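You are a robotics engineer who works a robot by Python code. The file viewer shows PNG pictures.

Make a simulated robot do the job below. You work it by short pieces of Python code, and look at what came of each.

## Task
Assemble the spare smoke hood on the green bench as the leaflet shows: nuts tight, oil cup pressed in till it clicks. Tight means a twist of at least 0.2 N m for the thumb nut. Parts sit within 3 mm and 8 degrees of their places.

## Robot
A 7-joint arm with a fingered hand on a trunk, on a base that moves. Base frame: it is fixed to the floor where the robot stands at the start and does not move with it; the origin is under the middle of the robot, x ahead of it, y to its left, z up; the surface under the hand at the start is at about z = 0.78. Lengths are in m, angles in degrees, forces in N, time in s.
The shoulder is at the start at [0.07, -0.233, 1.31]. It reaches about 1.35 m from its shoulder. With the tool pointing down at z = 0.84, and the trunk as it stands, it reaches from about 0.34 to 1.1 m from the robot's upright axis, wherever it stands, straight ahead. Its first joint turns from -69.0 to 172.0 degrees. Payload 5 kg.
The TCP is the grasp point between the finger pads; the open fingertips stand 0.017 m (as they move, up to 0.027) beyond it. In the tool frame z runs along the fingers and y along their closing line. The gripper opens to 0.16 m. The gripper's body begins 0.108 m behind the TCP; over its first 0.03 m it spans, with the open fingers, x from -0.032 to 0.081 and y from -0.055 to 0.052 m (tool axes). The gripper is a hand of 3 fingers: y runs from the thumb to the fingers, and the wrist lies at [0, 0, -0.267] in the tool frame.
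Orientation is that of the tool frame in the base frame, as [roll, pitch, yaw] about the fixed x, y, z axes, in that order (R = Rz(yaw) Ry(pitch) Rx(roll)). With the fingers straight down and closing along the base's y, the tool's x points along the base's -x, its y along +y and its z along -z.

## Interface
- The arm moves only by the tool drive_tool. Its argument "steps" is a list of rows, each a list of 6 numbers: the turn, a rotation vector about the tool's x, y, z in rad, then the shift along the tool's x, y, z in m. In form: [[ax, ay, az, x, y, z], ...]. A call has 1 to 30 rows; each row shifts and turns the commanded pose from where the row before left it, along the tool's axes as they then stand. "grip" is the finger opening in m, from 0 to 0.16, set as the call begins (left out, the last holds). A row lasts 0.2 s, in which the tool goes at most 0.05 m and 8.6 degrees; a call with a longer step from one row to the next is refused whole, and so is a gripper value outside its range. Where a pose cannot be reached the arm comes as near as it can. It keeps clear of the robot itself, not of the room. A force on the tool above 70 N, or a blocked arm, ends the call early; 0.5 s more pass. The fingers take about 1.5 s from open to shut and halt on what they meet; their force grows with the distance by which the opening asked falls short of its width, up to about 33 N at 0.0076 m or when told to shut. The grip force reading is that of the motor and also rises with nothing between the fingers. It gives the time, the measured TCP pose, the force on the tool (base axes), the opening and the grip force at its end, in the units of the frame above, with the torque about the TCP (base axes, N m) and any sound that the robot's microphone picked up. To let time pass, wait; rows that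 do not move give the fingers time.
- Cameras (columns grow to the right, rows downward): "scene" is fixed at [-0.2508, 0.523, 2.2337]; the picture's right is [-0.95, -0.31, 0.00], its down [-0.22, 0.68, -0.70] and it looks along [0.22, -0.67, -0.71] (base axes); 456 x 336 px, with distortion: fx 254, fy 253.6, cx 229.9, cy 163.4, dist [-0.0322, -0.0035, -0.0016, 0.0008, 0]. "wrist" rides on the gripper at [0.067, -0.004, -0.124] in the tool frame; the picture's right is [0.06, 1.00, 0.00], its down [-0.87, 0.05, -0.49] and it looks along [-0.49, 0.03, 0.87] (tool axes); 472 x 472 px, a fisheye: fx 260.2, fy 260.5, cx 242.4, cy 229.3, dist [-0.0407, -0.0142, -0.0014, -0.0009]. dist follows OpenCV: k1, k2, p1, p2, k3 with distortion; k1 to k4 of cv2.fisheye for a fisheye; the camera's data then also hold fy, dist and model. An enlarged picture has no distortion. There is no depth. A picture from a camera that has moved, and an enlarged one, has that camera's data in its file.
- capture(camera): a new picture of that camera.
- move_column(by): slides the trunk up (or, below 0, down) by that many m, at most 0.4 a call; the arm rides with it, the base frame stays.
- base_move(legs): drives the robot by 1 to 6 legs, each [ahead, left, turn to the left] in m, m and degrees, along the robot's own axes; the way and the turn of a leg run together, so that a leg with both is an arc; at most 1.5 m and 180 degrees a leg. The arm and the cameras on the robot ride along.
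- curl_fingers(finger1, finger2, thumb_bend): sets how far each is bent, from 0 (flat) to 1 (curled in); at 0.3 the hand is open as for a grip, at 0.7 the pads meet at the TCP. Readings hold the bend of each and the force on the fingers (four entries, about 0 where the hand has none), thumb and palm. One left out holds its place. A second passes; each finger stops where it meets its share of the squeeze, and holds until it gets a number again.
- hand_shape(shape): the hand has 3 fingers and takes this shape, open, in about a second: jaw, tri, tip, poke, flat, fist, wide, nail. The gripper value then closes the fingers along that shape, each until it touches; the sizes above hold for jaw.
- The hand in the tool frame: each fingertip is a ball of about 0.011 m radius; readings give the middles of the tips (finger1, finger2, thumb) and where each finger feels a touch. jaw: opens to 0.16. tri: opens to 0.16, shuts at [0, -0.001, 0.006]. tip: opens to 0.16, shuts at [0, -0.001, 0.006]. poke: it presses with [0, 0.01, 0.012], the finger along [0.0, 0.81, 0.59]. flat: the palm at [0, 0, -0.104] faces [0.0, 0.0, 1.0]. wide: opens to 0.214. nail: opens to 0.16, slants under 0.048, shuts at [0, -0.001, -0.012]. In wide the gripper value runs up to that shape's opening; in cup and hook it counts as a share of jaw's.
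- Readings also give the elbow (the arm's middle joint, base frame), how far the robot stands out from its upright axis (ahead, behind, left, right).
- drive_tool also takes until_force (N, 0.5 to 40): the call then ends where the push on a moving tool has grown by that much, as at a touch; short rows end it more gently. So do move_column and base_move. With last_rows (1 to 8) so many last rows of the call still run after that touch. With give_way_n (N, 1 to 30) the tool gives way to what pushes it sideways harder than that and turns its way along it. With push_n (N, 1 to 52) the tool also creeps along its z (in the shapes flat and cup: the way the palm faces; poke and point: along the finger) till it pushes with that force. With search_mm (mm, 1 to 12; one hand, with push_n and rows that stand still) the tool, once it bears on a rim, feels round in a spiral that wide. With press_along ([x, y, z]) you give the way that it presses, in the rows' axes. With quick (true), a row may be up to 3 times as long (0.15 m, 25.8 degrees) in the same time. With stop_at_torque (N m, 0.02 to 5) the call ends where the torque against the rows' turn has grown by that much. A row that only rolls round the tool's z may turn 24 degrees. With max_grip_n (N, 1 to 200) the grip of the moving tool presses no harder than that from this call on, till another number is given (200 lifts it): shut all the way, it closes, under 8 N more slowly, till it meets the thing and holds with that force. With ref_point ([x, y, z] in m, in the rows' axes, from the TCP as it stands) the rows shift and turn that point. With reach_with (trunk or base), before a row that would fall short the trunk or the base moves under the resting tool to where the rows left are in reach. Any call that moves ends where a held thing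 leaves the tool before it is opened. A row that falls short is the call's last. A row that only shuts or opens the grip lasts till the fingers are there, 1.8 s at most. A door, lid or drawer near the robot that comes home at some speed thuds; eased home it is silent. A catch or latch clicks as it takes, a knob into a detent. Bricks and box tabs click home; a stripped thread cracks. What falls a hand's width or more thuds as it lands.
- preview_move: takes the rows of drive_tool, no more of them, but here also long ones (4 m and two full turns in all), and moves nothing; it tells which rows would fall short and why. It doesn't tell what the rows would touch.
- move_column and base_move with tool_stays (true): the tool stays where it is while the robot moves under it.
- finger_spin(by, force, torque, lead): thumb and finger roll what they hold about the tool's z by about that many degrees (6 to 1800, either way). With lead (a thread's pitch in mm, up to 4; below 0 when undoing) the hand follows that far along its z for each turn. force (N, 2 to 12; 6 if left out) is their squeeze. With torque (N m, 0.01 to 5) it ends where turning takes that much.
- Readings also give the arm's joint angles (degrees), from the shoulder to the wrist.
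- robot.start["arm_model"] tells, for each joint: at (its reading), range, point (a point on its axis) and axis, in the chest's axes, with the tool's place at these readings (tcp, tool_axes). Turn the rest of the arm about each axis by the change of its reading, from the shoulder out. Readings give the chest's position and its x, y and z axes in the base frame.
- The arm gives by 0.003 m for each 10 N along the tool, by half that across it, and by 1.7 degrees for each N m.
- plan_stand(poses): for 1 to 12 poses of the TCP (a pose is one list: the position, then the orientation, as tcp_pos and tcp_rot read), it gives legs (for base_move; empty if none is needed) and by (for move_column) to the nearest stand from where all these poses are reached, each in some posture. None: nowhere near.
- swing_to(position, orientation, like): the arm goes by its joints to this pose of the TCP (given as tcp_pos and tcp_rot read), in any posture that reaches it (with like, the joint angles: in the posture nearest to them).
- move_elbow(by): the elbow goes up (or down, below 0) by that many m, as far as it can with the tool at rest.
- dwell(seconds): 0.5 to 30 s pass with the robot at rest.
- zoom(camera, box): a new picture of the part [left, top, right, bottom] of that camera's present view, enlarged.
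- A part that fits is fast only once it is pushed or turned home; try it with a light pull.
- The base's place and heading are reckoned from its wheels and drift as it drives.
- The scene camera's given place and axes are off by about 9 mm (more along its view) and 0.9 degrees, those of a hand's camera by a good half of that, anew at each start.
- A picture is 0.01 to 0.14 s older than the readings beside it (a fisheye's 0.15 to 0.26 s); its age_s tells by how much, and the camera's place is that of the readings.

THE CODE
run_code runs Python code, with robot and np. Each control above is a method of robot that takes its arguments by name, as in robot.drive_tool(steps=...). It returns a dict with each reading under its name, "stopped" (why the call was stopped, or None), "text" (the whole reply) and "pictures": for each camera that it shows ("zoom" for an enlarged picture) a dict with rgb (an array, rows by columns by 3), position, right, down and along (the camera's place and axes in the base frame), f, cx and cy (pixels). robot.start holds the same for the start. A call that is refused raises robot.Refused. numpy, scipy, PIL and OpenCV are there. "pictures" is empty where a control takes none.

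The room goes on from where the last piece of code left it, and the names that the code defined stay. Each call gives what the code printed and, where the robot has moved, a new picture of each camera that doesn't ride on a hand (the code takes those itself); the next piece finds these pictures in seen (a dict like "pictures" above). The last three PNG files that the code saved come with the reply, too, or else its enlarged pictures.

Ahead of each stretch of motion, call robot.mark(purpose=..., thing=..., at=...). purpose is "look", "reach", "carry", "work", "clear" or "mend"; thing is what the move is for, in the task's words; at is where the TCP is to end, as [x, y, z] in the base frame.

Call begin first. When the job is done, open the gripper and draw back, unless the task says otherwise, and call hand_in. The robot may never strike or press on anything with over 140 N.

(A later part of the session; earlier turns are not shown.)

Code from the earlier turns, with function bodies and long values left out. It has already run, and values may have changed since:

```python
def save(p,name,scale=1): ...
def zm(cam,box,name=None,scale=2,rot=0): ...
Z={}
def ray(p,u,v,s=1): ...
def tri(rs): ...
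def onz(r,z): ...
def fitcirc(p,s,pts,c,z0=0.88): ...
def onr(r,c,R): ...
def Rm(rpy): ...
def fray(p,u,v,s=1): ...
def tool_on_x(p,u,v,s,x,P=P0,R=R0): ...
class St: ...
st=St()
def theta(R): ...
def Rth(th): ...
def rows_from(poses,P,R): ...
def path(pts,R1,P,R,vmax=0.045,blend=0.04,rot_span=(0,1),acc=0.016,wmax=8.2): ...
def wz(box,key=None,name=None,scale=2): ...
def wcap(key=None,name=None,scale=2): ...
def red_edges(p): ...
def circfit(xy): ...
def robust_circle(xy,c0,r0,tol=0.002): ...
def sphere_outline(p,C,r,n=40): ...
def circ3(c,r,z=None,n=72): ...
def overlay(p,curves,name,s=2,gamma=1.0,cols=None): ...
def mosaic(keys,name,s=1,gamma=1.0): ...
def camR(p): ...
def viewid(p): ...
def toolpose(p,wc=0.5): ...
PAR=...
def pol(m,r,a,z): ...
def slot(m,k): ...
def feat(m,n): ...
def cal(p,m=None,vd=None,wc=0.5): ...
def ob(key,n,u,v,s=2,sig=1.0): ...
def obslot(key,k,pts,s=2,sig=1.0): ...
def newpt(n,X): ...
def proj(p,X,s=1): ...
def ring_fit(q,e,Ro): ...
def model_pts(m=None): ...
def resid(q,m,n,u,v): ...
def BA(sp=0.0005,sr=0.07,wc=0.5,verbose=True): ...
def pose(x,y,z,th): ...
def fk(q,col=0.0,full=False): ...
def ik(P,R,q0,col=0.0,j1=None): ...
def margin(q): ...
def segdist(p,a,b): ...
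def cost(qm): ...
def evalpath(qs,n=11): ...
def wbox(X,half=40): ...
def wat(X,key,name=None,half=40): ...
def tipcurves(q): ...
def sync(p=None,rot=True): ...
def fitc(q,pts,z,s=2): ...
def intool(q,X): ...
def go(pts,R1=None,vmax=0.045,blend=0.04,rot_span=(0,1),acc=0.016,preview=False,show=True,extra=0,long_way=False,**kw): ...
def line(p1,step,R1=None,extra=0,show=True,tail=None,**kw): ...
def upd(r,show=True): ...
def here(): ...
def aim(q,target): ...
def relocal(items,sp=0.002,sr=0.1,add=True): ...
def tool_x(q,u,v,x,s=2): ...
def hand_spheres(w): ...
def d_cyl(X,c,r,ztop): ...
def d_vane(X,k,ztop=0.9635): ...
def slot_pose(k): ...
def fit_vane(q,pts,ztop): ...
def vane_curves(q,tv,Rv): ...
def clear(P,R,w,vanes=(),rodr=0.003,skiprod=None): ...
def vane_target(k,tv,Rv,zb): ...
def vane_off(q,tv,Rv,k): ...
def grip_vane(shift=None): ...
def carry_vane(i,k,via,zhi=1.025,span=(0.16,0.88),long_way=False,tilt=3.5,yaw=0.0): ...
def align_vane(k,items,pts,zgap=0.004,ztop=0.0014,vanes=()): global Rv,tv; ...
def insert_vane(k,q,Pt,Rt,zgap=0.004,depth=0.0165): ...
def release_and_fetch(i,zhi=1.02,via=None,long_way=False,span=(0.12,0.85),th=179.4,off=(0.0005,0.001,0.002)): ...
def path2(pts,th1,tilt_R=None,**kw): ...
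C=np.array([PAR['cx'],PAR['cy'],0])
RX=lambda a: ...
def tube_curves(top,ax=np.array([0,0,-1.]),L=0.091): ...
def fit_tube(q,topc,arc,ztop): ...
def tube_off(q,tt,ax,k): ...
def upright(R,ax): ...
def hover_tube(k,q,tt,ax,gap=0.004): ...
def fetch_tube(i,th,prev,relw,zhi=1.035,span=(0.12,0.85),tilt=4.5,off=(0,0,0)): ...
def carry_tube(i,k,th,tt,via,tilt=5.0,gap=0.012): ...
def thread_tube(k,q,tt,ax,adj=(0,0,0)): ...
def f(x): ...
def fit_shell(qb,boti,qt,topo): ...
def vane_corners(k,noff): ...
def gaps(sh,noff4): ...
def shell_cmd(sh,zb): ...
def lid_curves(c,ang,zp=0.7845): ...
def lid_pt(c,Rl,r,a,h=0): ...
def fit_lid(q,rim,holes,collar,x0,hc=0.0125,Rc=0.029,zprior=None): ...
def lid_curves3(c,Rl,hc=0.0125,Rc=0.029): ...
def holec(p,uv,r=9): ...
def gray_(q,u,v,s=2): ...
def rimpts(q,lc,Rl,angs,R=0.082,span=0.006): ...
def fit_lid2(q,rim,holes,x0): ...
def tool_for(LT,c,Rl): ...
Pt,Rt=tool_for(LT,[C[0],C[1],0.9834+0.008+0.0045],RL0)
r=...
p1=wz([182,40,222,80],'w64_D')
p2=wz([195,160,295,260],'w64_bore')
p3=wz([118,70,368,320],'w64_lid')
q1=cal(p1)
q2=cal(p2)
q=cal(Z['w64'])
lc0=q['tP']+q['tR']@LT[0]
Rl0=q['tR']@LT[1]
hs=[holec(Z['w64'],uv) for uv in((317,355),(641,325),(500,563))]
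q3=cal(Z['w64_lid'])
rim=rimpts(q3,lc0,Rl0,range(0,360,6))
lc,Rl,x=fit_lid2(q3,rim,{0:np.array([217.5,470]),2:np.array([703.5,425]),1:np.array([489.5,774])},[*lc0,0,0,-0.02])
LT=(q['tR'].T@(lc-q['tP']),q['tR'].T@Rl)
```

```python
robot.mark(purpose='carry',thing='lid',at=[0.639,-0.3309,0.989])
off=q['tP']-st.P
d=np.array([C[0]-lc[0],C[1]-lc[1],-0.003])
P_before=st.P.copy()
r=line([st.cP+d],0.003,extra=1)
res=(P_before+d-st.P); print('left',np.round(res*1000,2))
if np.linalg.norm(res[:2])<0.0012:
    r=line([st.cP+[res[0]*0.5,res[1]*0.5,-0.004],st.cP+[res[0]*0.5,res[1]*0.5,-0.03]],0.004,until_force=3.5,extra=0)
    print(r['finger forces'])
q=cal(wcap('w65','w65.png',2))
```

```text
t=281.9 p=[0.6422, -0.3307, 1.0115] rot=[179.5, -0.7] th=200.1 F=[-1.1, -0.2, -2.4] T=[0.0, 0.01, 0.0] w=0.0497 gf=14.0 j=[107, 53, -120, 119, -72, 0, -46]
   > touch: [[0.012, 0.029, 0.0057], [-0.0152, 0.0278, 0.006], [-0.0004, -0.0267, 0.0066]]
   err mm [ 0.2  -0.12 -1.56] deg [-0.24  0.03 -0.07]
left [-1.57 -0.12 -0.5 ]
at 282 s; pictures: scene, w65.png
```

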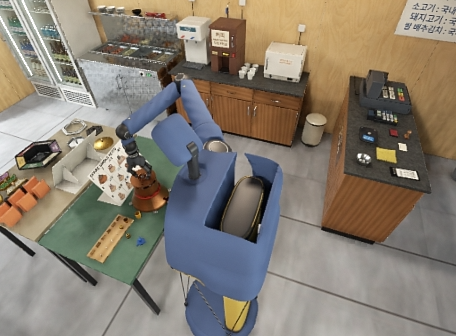

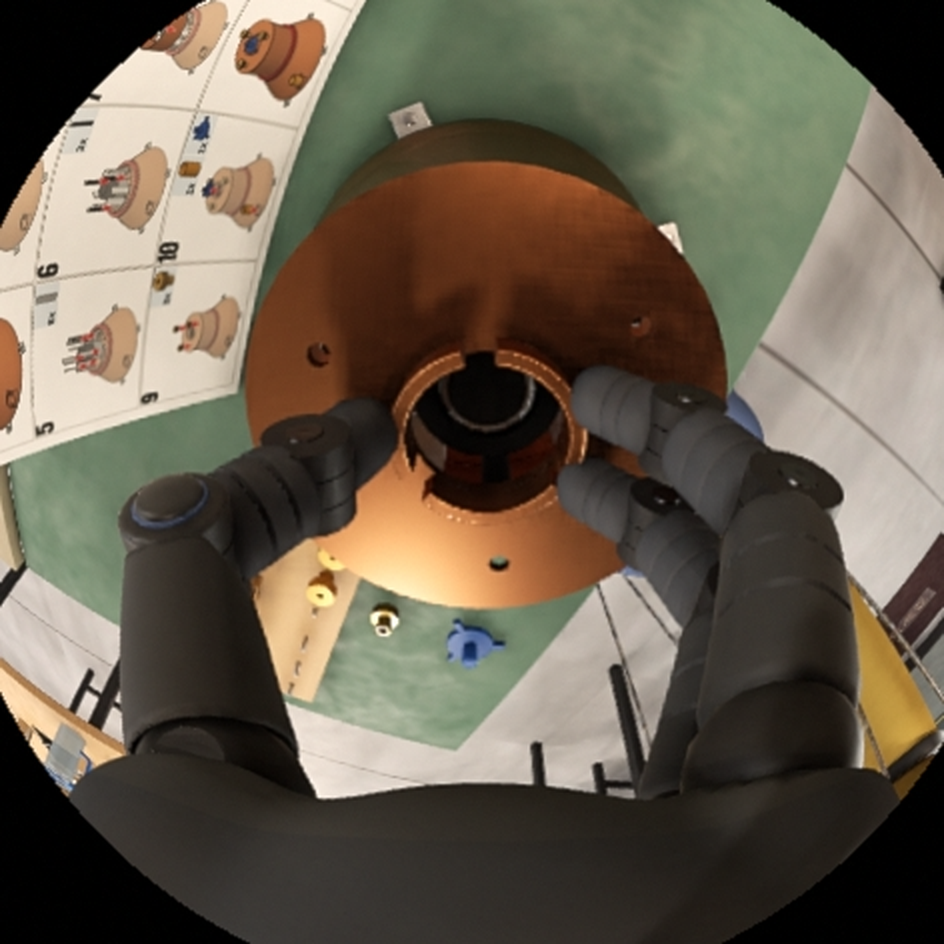

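```python
pa=wz([139,157,179,197],'w65_h0'); pb=wz([300,142,340,182],'w65_h2'); pd=wz([184,40,224,80],'w65_D')
q=cal(Z['w65']); lc=q['tP']+q['tR']@LT[0]; Rl=q['tR']@LT[1]; print(lc)
A=np.radians(np.linspace(0,360,37))
def ring_(X,r): return np.array(X)+np.c_[r*np.cos(A),r*np.sin(A),0*A]
for p_,n_,k in((pa,'a.png',0),(pb,'b.png',2)):
    overlay(cal(p_),lid_curves3(lc,Rl)+[ring_(feat(PAR,('rod',k)),0.00195),feat(PAR,('rod',k))[None]],n_,2,gamma=0.6)
overlay(cal(pd),[feat(PAR,('bolt','D'))[None]],'c.png',2)
```

```text
[ 0.6391 -0.3303  0.9914]
at 282 s; pictures: a.png, b.png, c.png
```

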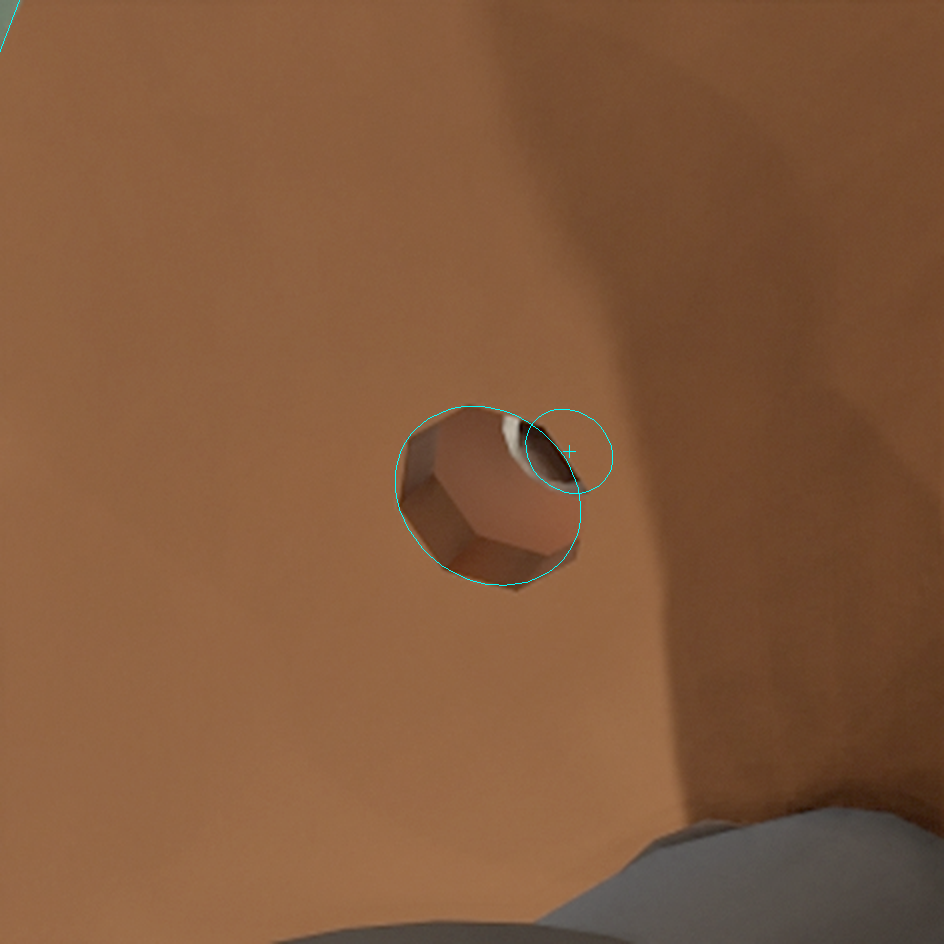

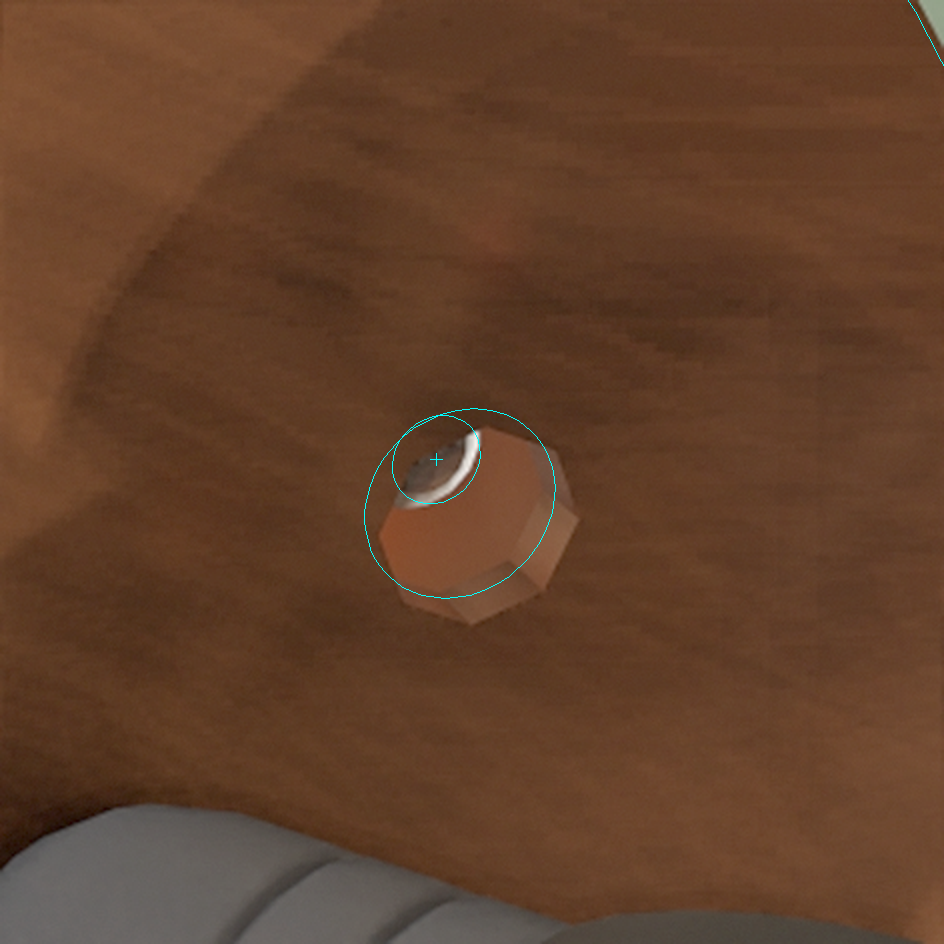

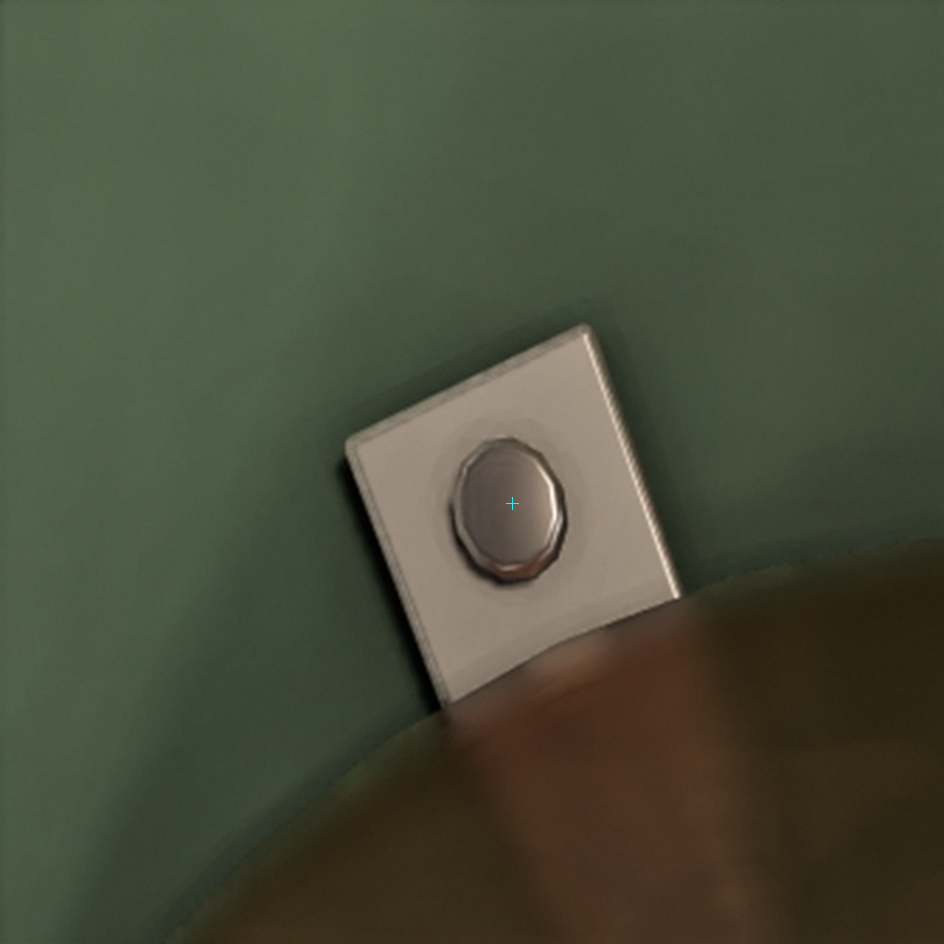

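```python
qa,qb=cal(pa),cal(pb)
def onz_(q,u,v,z,s=2):
    o,d=gray_(q,u,v,s); return o+d*(z-o[2])/d[2]
for z0,z2 in((0.991,0.9917),(0.9915,0.993),(0.992,0.9935)):
    h0=onz_(qa,490,497,z0); h2=onz_(qb,478,525,z2)
    r0=onz_(qa,552,440,0.9834); r2=onz_(qb,434,461,0.9834)
    print(np.round((h0-r0)*1000,1),np.round((h2-r2)*1000,1),np.linalg.norm(h0-h2),np.linalg.norm(r0-r2),0.058*3**.5)
```

```text
[0.5 0.6 7.6] [0.  0.9 8.3] 0.10119800694408981 0.10089945318697241 0.10045894683899488
[0.4 0.4 8.1] [0.6 0.7 9.6] 0.10061781659010886 0.10089945318697241 0.10045894683899488
[0.3 0.2 8.6] [ 0.8  0.7 10.1] 0.10028190392498233 0.10089945318697241 0.10045894683899488
at 282 s; pictures: none, as the robot has not moved
```

```python
r=line([st.cP+[-0.0006,-0.0005,-0.004],st.cP+[-0.0006,-0.0005,-0.03]],0.004,until_force=4,extra=0)
print(r['finger forces'])
q=cal(wcap('w66','w66.png',2)); print(q['tP']+q['tR']@LT[0])
```

```text
t=284.4 p=[0.6387, -0.3302, 0.9894] rot=[179.6, -0.7] th=200.2 F=[1.9, -2.4, -1.9] T=[0.03, -0.06, 0.05] w=0.05 gf=14.0 j=[105, 53, -121, 119, -70, -2, -47]
   > touch: [[0.0112, 0.0277, 0.0057], [-0.0151, 0.0281, 0.0063], [-0.001, -0.0267, 0.0055]]
   > stopped in row 9: touch
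   err mm [-2.7   0.88 -0.  ] deg [-0.21 -0.07  0.03]
[5.5, 7.9, 0.0, 0.0, 13.6, 0.0]
[ 0.6364 -0.33    0.9688]
at 284 s; pictures: scene, w66.png
```

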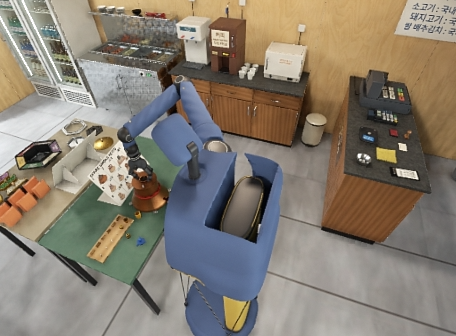

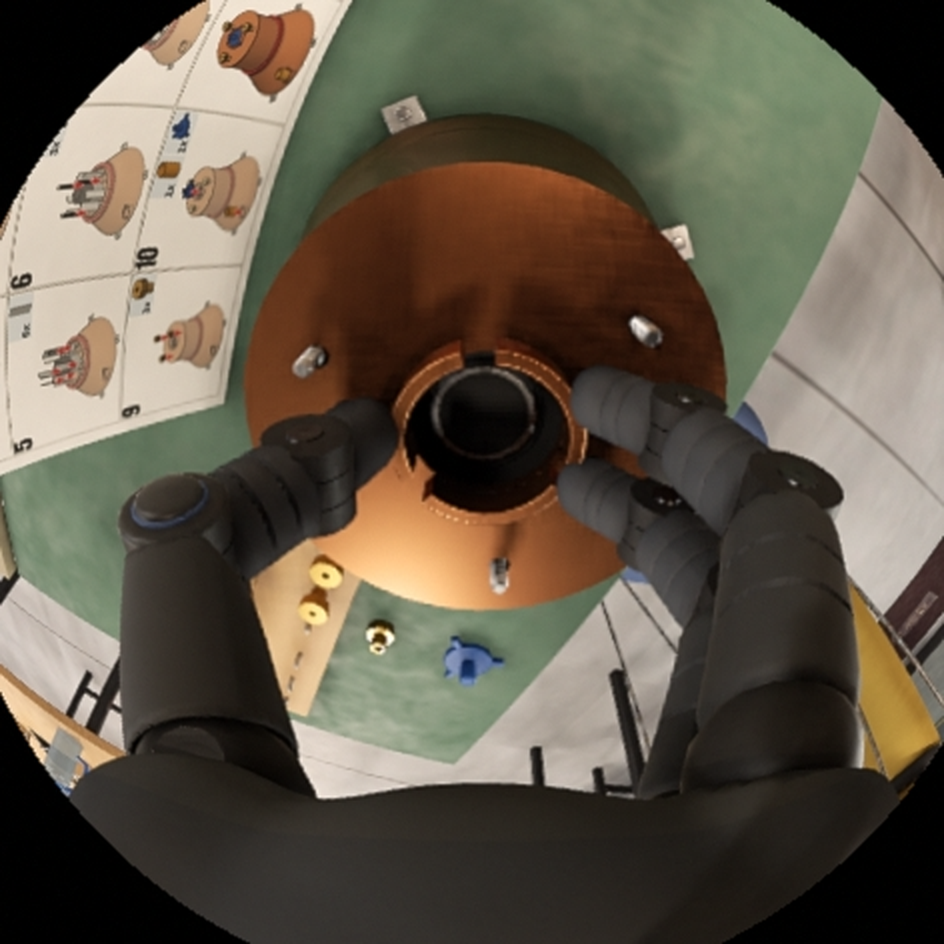

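```python
wz([230,268,270,308],'w66_r1','a.png'); wz([135,160,175,200],'w66_r0','b.png'); wz([140,270,220,350],'w66_nuts','c.png')
```

```text
at 284 s; pictures: a.png, b.png, c.png
```

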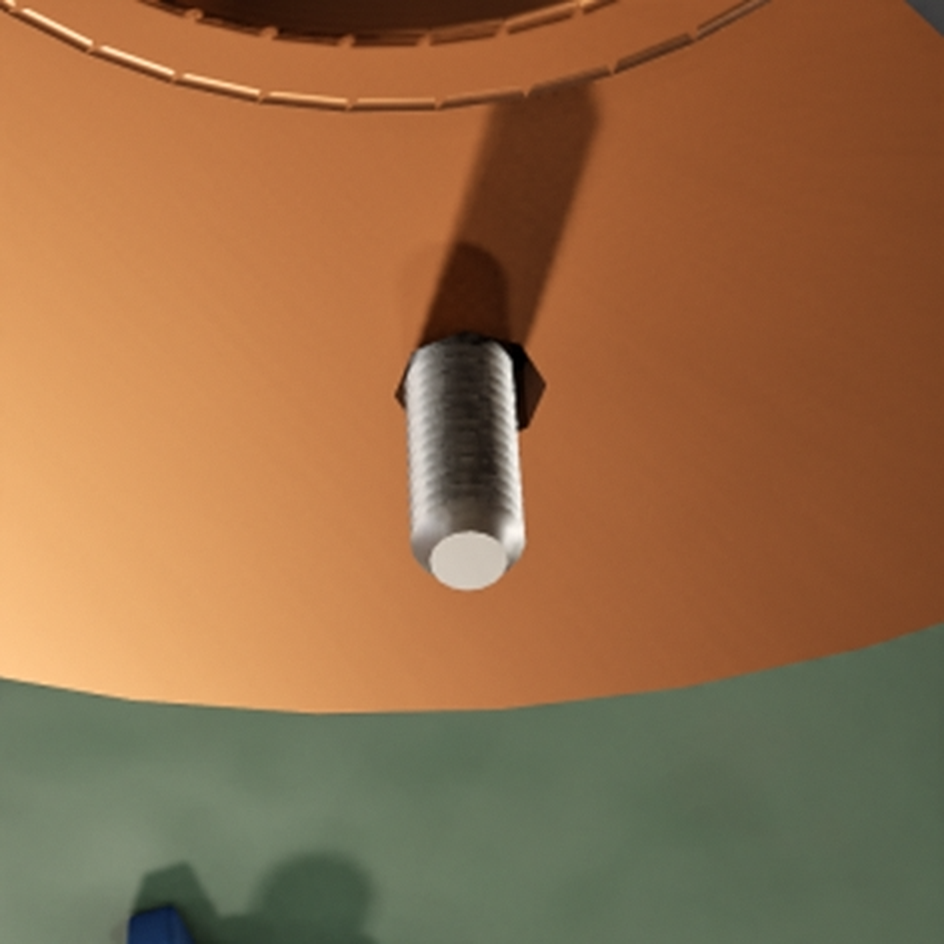

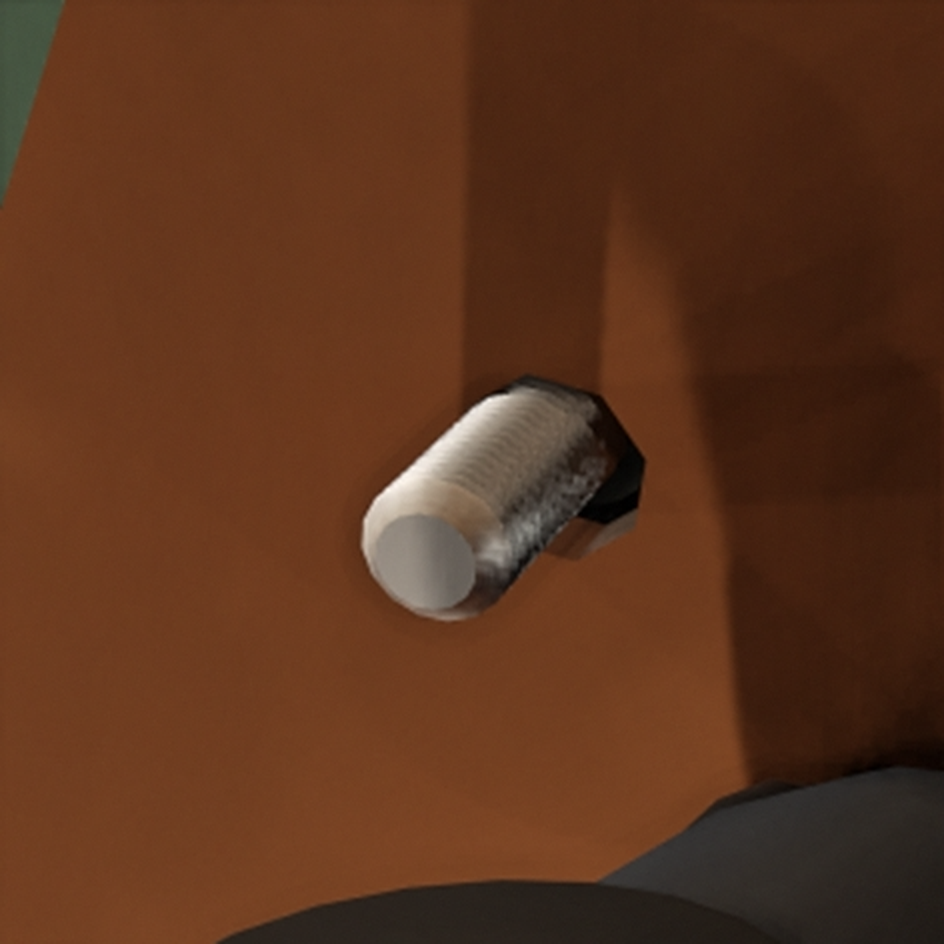

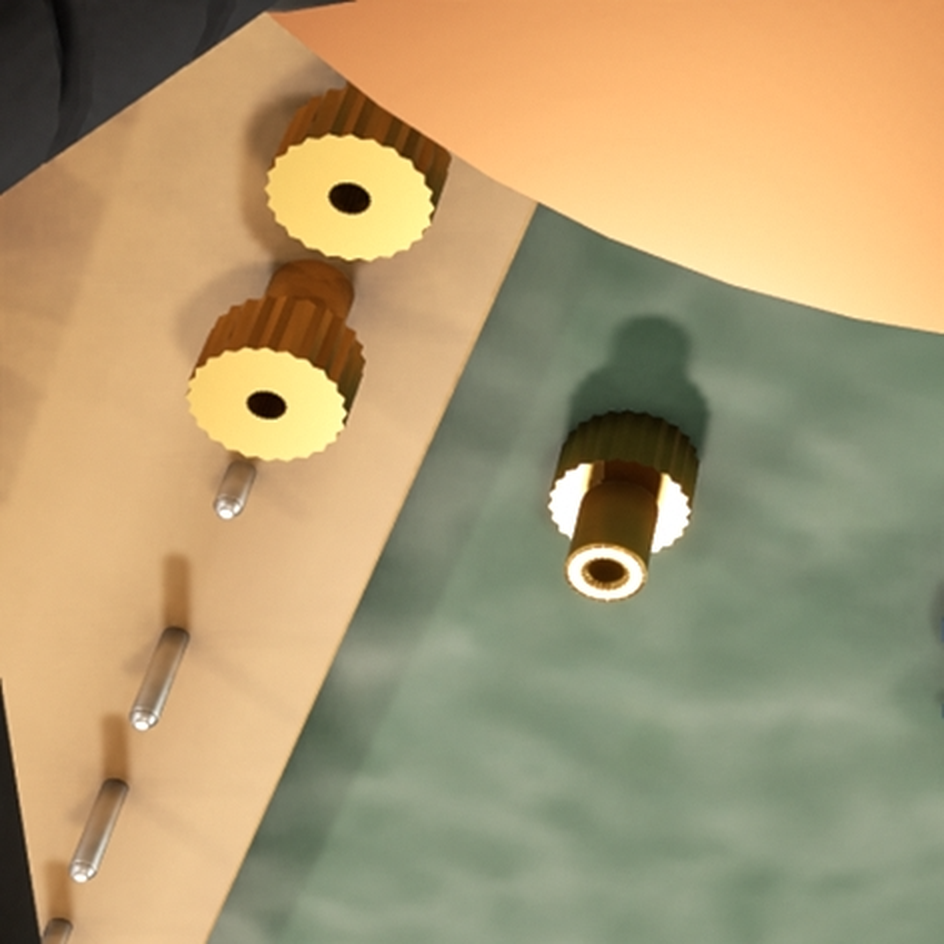

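```python
robot.mark(purpose='clear',thing='lid',at=[0.639,-0.33,1.03])
r=line([st.cP+[0.0007,-0.0004,-0.0012]],0.002,extra=2,grip=0.066)
n1=feat(PAR,('pt','nut1')); print(n1)
hov=np.array([n1[0],n1[1],0.868])
robot.mark(purpose='reach',thing='thumb nut',at=[n1[0],n1[1],0.8195])
r=go([st.cP+[0,0,0.045],[0.665,-0.14,1.03],[hov[0],hov[1],0.94],hov],170,blend=0.04,rot_span=(0.15,0.9),acc=0.012)
r=upd(robot.hand_shape(shape='tip')); print(r['fingertips'])
q=cal(wcap('w67','w67.png',2))
zm('scene',[125,165,175,205],'s.png',2)
```

```text
t=285.4 p=[0.6386, -0.3319, 0.9879] rot=[179.6, -0.7] th=200.1 F=[-0.6, 0.7, 2.0] T=[0.03, -0.04, 0.0] w=0.0656 gf=0.1 j=[104, 53, -121, 119, -70, -2, -47]
   > mean force: [0.09, 0.2, 2.58]
   > touch: [-, [-0.0191, 0.0434, 0.0188], [-0.008, -0.0501, 0.018]]
   err mm [-3.5  -0.42 -0.3 ] deg [-0.21 -0.07 -0.07]
[ 0.674  -0.0949  0.8184]
t=288.3 p=[0.6705, -0.0932, 0.8699] rot=[-180.0, 0.0] th=170.3 F=[0.1, -0.1, 0.7] T=[-0.03, 0.05, -0.01] w=0.0658 gf=0.0 j=[90, 28, -116, 107, -65, -8, -2]
   err mm [-3.53  1.75  1.9 ] deg [-0.  -0.   0.3]
t=289.2 p=[0.6709, -0.0943, 0.8674] rot=[-179.9, 0.0] th=170.3 F=[-0.3, -1.0, -0.3] T=[0.02, -0.01, -0.01] w=0.1585 gf=0.1 j=[90, 28, -116, 107, -65, -8, -2]
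[[0.0154, 0.0889, 0.0064], [-0.0151, 0.0855, 0.0064], [0.0005, -0.0889, 0.0058]]
at 289 s; pictures: scene, w67.png, s.png
```

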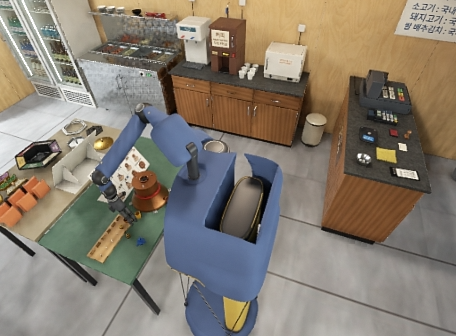

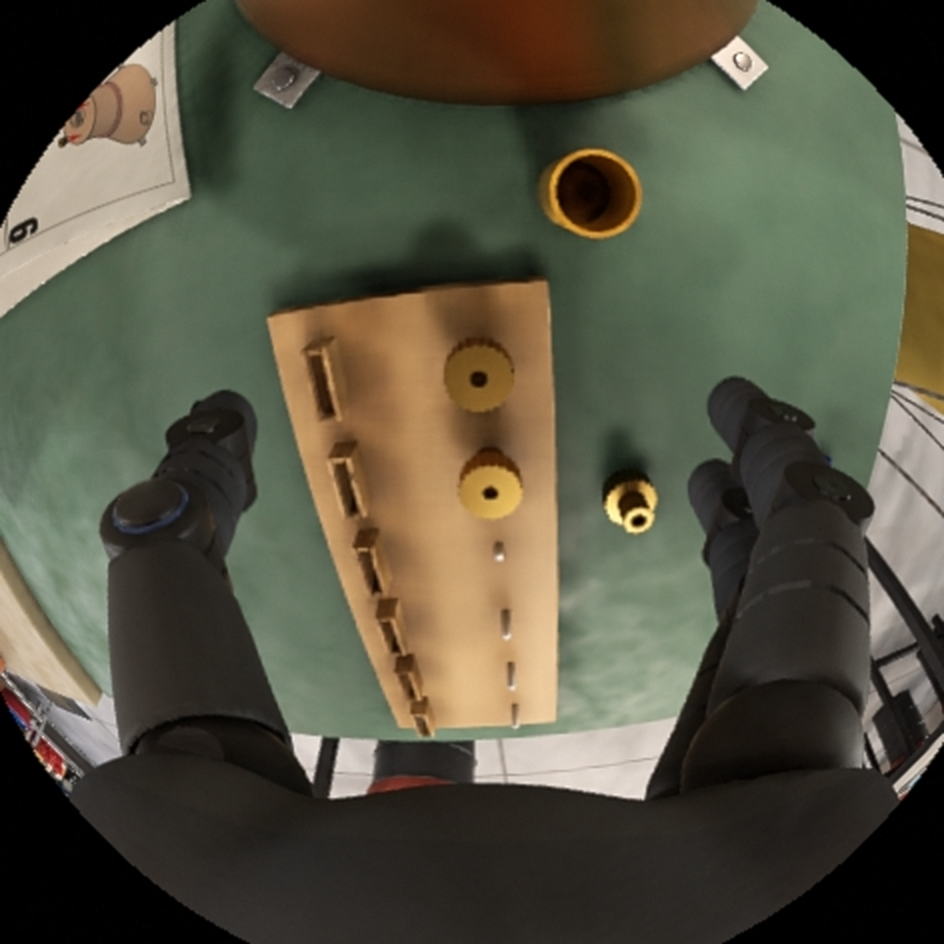

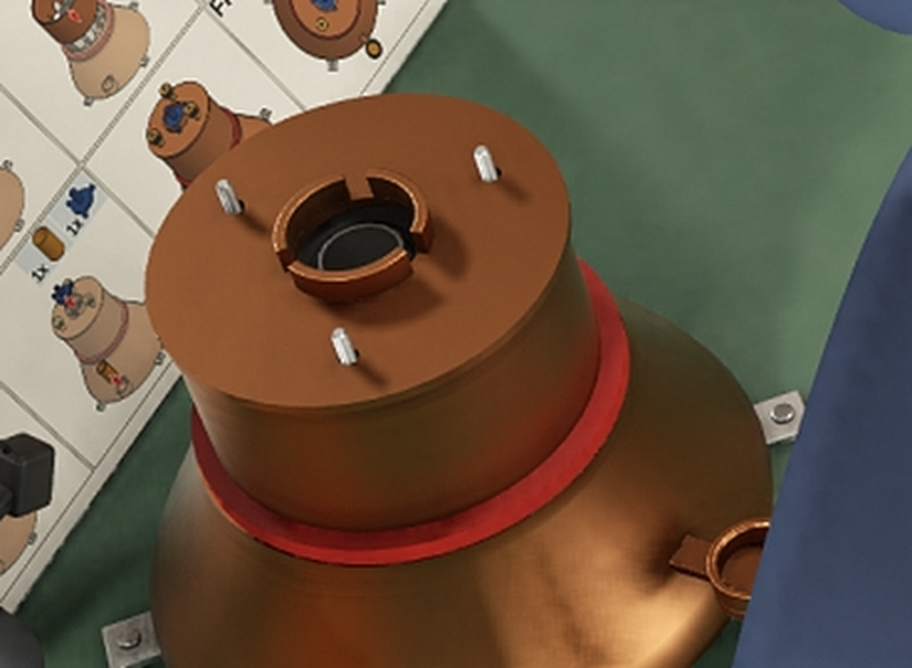

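```python
wz([215,165,265,215],'w67_n1','a.png'); wz([220,218,270,268],'w67_n2','b.png'); wz([290,225,340,275],'w67_n3','c.png')
wz([262,62,332,132],'w67_cup'); wz([120,20,160,60],'w67_bC'); wz([350,12,390,52],'w67_bB'); wz([225,262,275,322],'w67_pegs')
```

```text
at 289 s; pictures: a.png, b.png, c.png
```

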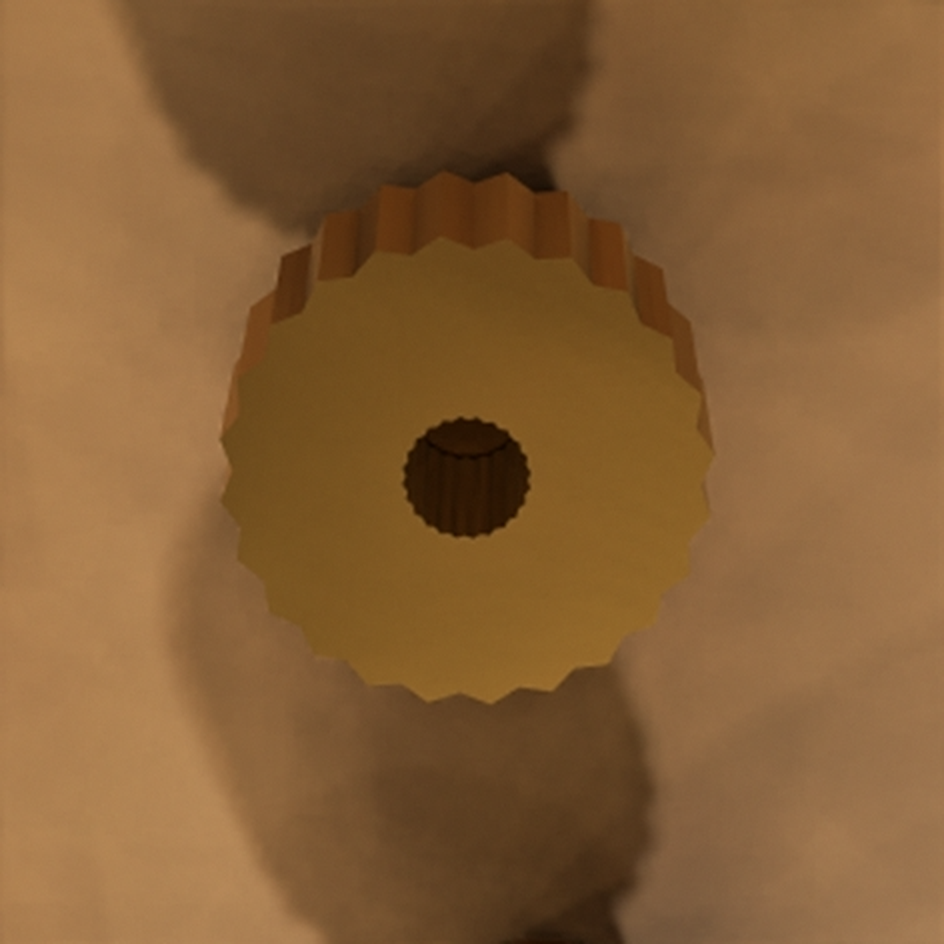

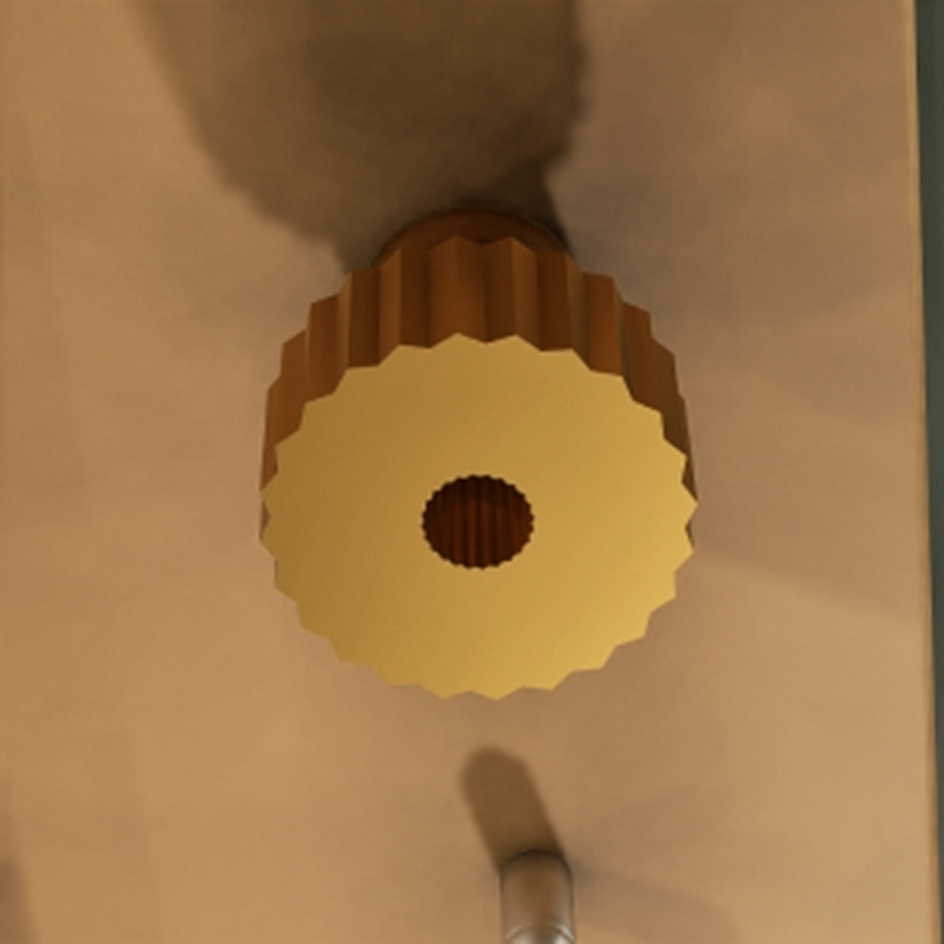

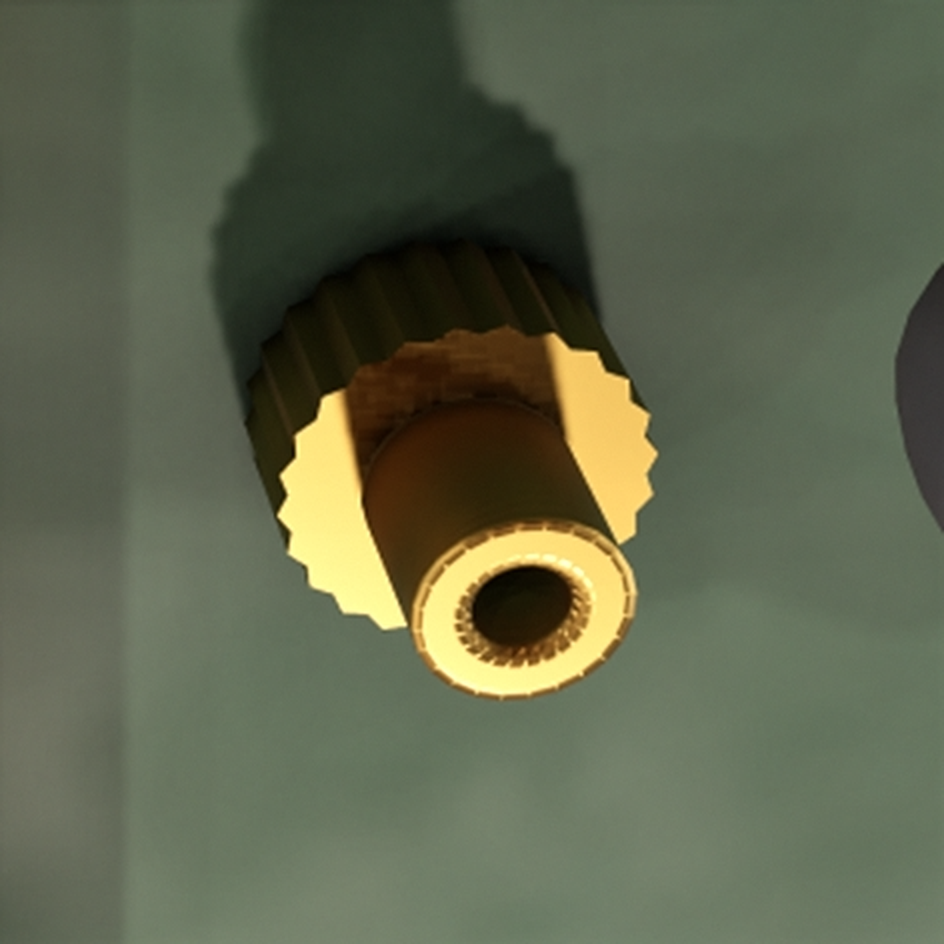

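```python
def circfit(q,pts,z):
    X=np.array([onz_(q,u,v,z) for u,v in pts]); A_=np.c_[2*X[:,:2],np.ones(len(X))]; s=np.linalg.lstsq(A_,(X[:,:2]**2).sum(1),rcond=None)[0]
    return np.r_[s[:2],z],np.sqrt(s[2]+s[0]**2+s[1]**2)
q1,q2,q3=[cal(Z[k]) for k in('w67_n1','w67_n2','w67_n3')]
top1=[(442,237),(508,240),(714,452),(710,513),(492,703),(428,701),(220,440),(222,501)]
top2=[(458,333),(518,335),(697,503),(694,550),(497,700),(440,698),(260,491),(260,540)]
c1,r1=circfit(q1,top1,0.8184); c2,r2=circfit(q2,top2,0.8184); print(c1,r1,c2,r2)
def drop(q,a,b,z):
    X=onz_(q,*a,z); o,d=gray_(q,*b,2); t=(X[:2]-o[:2])@d[:2]/(d[:2]@d[:2]); return z-(o+t*d)[2]
print('head h',drop(q1,(442,237),(443,170),0.8184),drop(q2,(458,333),(456,235),0.8184),drop(q2,(518,335),(516,237),0.8184))
print('hole r',circfit(q1,[(404,478),(530,478),(466,418),(466,538)],0.8184))
for hh in(0.012,):
    c3,r3=circfit(q3,[(507,326),(555,334),(657,454),(654,494),(277,516),(286,554),(386,630),(329,393)],0.78+hh); print(c3,r3)
for H_ in(0.024,0.026,0.028):
    print(H_,circfit(q3,[(412,620),(637,595),(525,520),(515,699)],0.78+H_),circfit(q3,[(455,615),(592,600),(525,553),(520,666)],0.78+H_)[1],circfit(q3,[(473,612),(573,598),(523,566),(521,647)],0.78+H_)[1])
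print(q1['tP'],st.cP)
```

```text
[ 0.671  -0.0965  0.8184] 0.01329854555571221 [ 0.672  -0.0464  0.8184] 0.01335535997453452
head h 0.012233490150631687 0.012002892477026794 0.011979693735813646
hole r (array([ 0.671 , -0.0965,  0.8184]), np.float64(0.003399611929333483))
[ 0.6049 -0.0149  0.792 ] 0.01333360364969503
0.024 (array([ 0.604 , -0.0128,  0.804 ]), np.float64(0.007568995911035104)) 0.004696199324721705 0.0033970802045298768
0.026 (array([ 0.6046, -0.0144,  0.806 ]), np.float64(0.007490716497159554)) 0.004647630698922675 0.0033619472159005705
0.028 (array([ 0.6052, -0.0159,  0.808 ]), np.float64(0.007412437083312303)) 0.004599062072982732 0.0033268142272535536
[ 0.67   -0.0934  0.8681] [ 0.674  -0.0949  0.868 ]
at 289 s; pictures: none, as the robot has not moved
```

```python
overlay(cal(Z['w67_bC']),[feat(PAR,('bolt','C'))[None]],'a.png',2); overlay(cal(Z['w67_bB']),[feat(PAR,('bolt','B'))[None]],'b.png',2)
overlay(cal(Z['w67_cup']),[feat(PAR,('pt','cup'))[None],ring_(feat(PAR,('pt','cup')),0.015)],'c.png',2)
print(proj(cal(Z['w67_bC']),feat(PAR,('bolt','C')),2),proj(cal(Z['w67_bB']),feat(PAR,('bolt','B')),2))
```

```text
[[535.4312 554.0954]] [[413.9487 556.3224]]
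at 289 s; pictures: a.png, b.png, c.png
```

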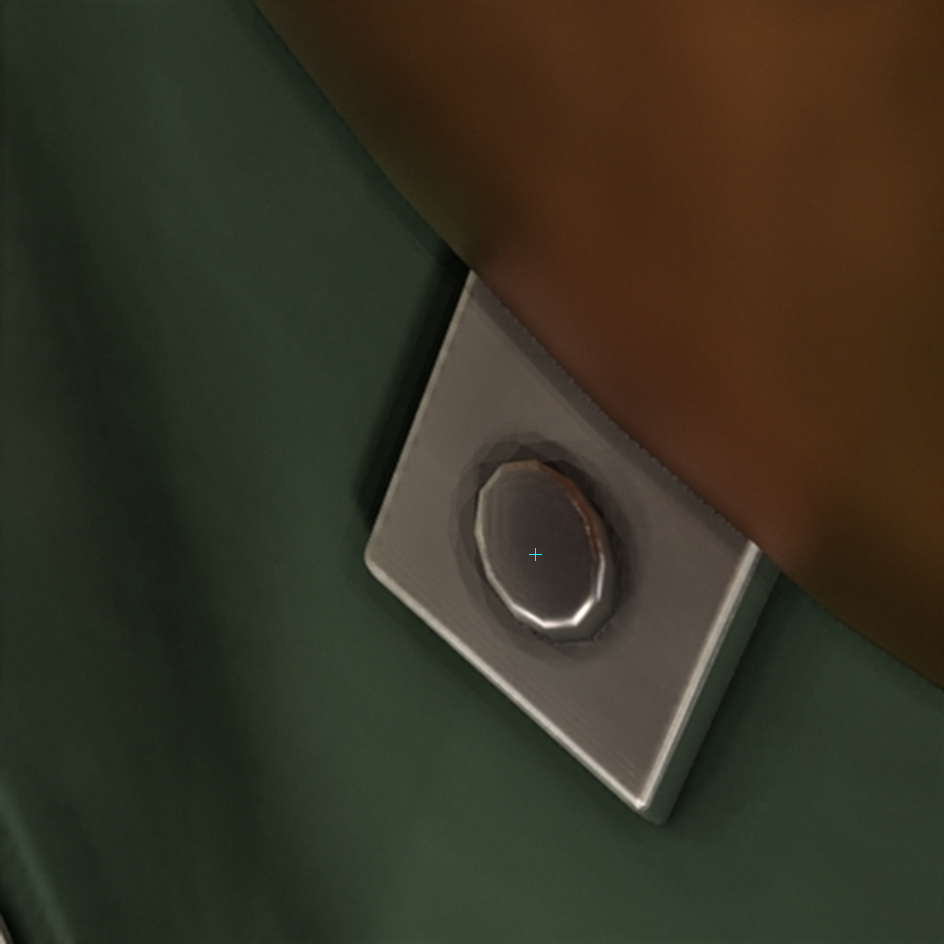

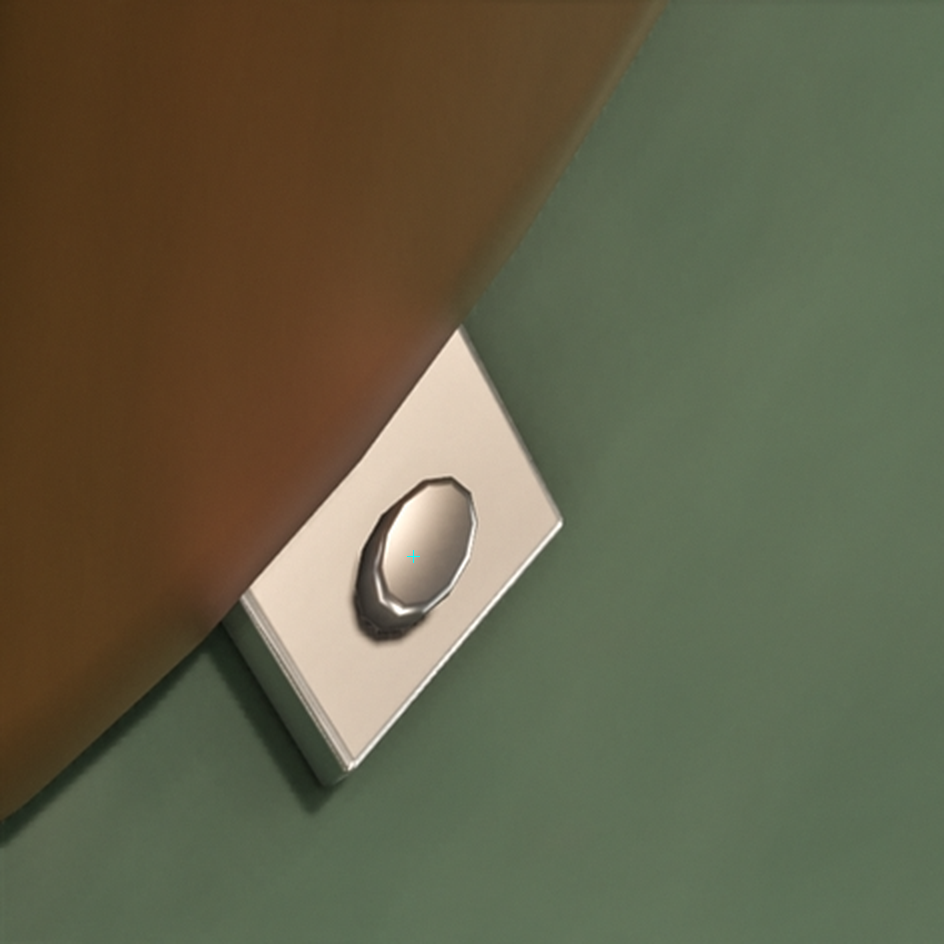

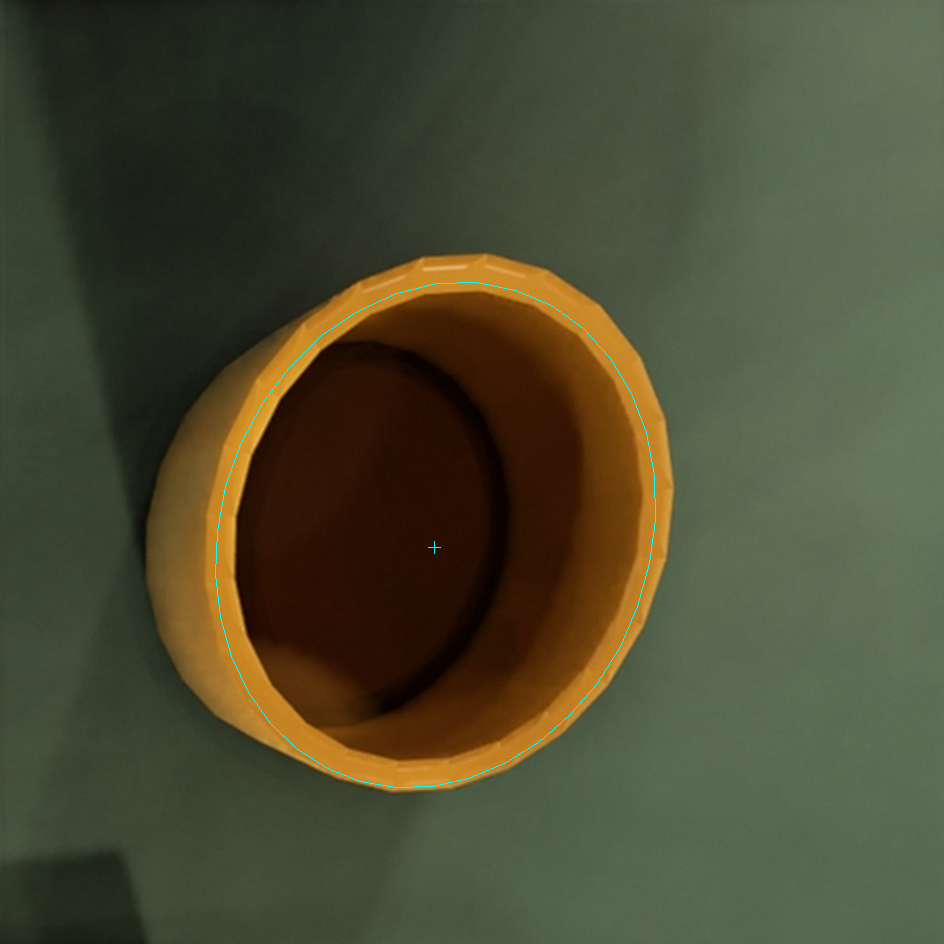

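```python
NUT2=c2.copy(); NUT3=np.array([0.6049,-0.0149,0.78])
def ydir(th): return np.array([np.cos(np.radians(th)),np.sin(np.radians(th)),0])
tg=c1-0.0026*ydir(170)+[0,0,0.001]
a_=aim(q1,tg)
r=line([a_+[0,0,0.012],a_],[0.005,0.003],grip=0.042,extra=2)
print(r['fingertips'])
q=cal(wcap('w68','w68.png',2)); p=wz([205,180,285,260],'w68_n','a.png'); print(q['tP'],tg)
```

```text
t=292.2 p=[0.6756, -0.0978, 0.8165] rot=[-180.0, 0.0] th=170.3 F=[0.6, 0.1, -0.3] T=[-0.02, -0.01, 0.0] w=0.0412 gf=0.0 j=[88, 27, -118, 104, -62, -9, -5]
   > mean force: [0.13, -0.24, 0.19]
   err mm [-2.    0.73 -2.83] deg [-0.  -0.   0.3]
[[0.0147, 0.0323, 0.0055], [-0.0151, 0.0313, 0.0072], [0.0006, -0.0328, 0.0054]]
[ 0.6747 -0.0982  0.8165] [ 0.6736 -0.097   0.8194]
at 292 s; pictures: scene, w68.png, a.png
```

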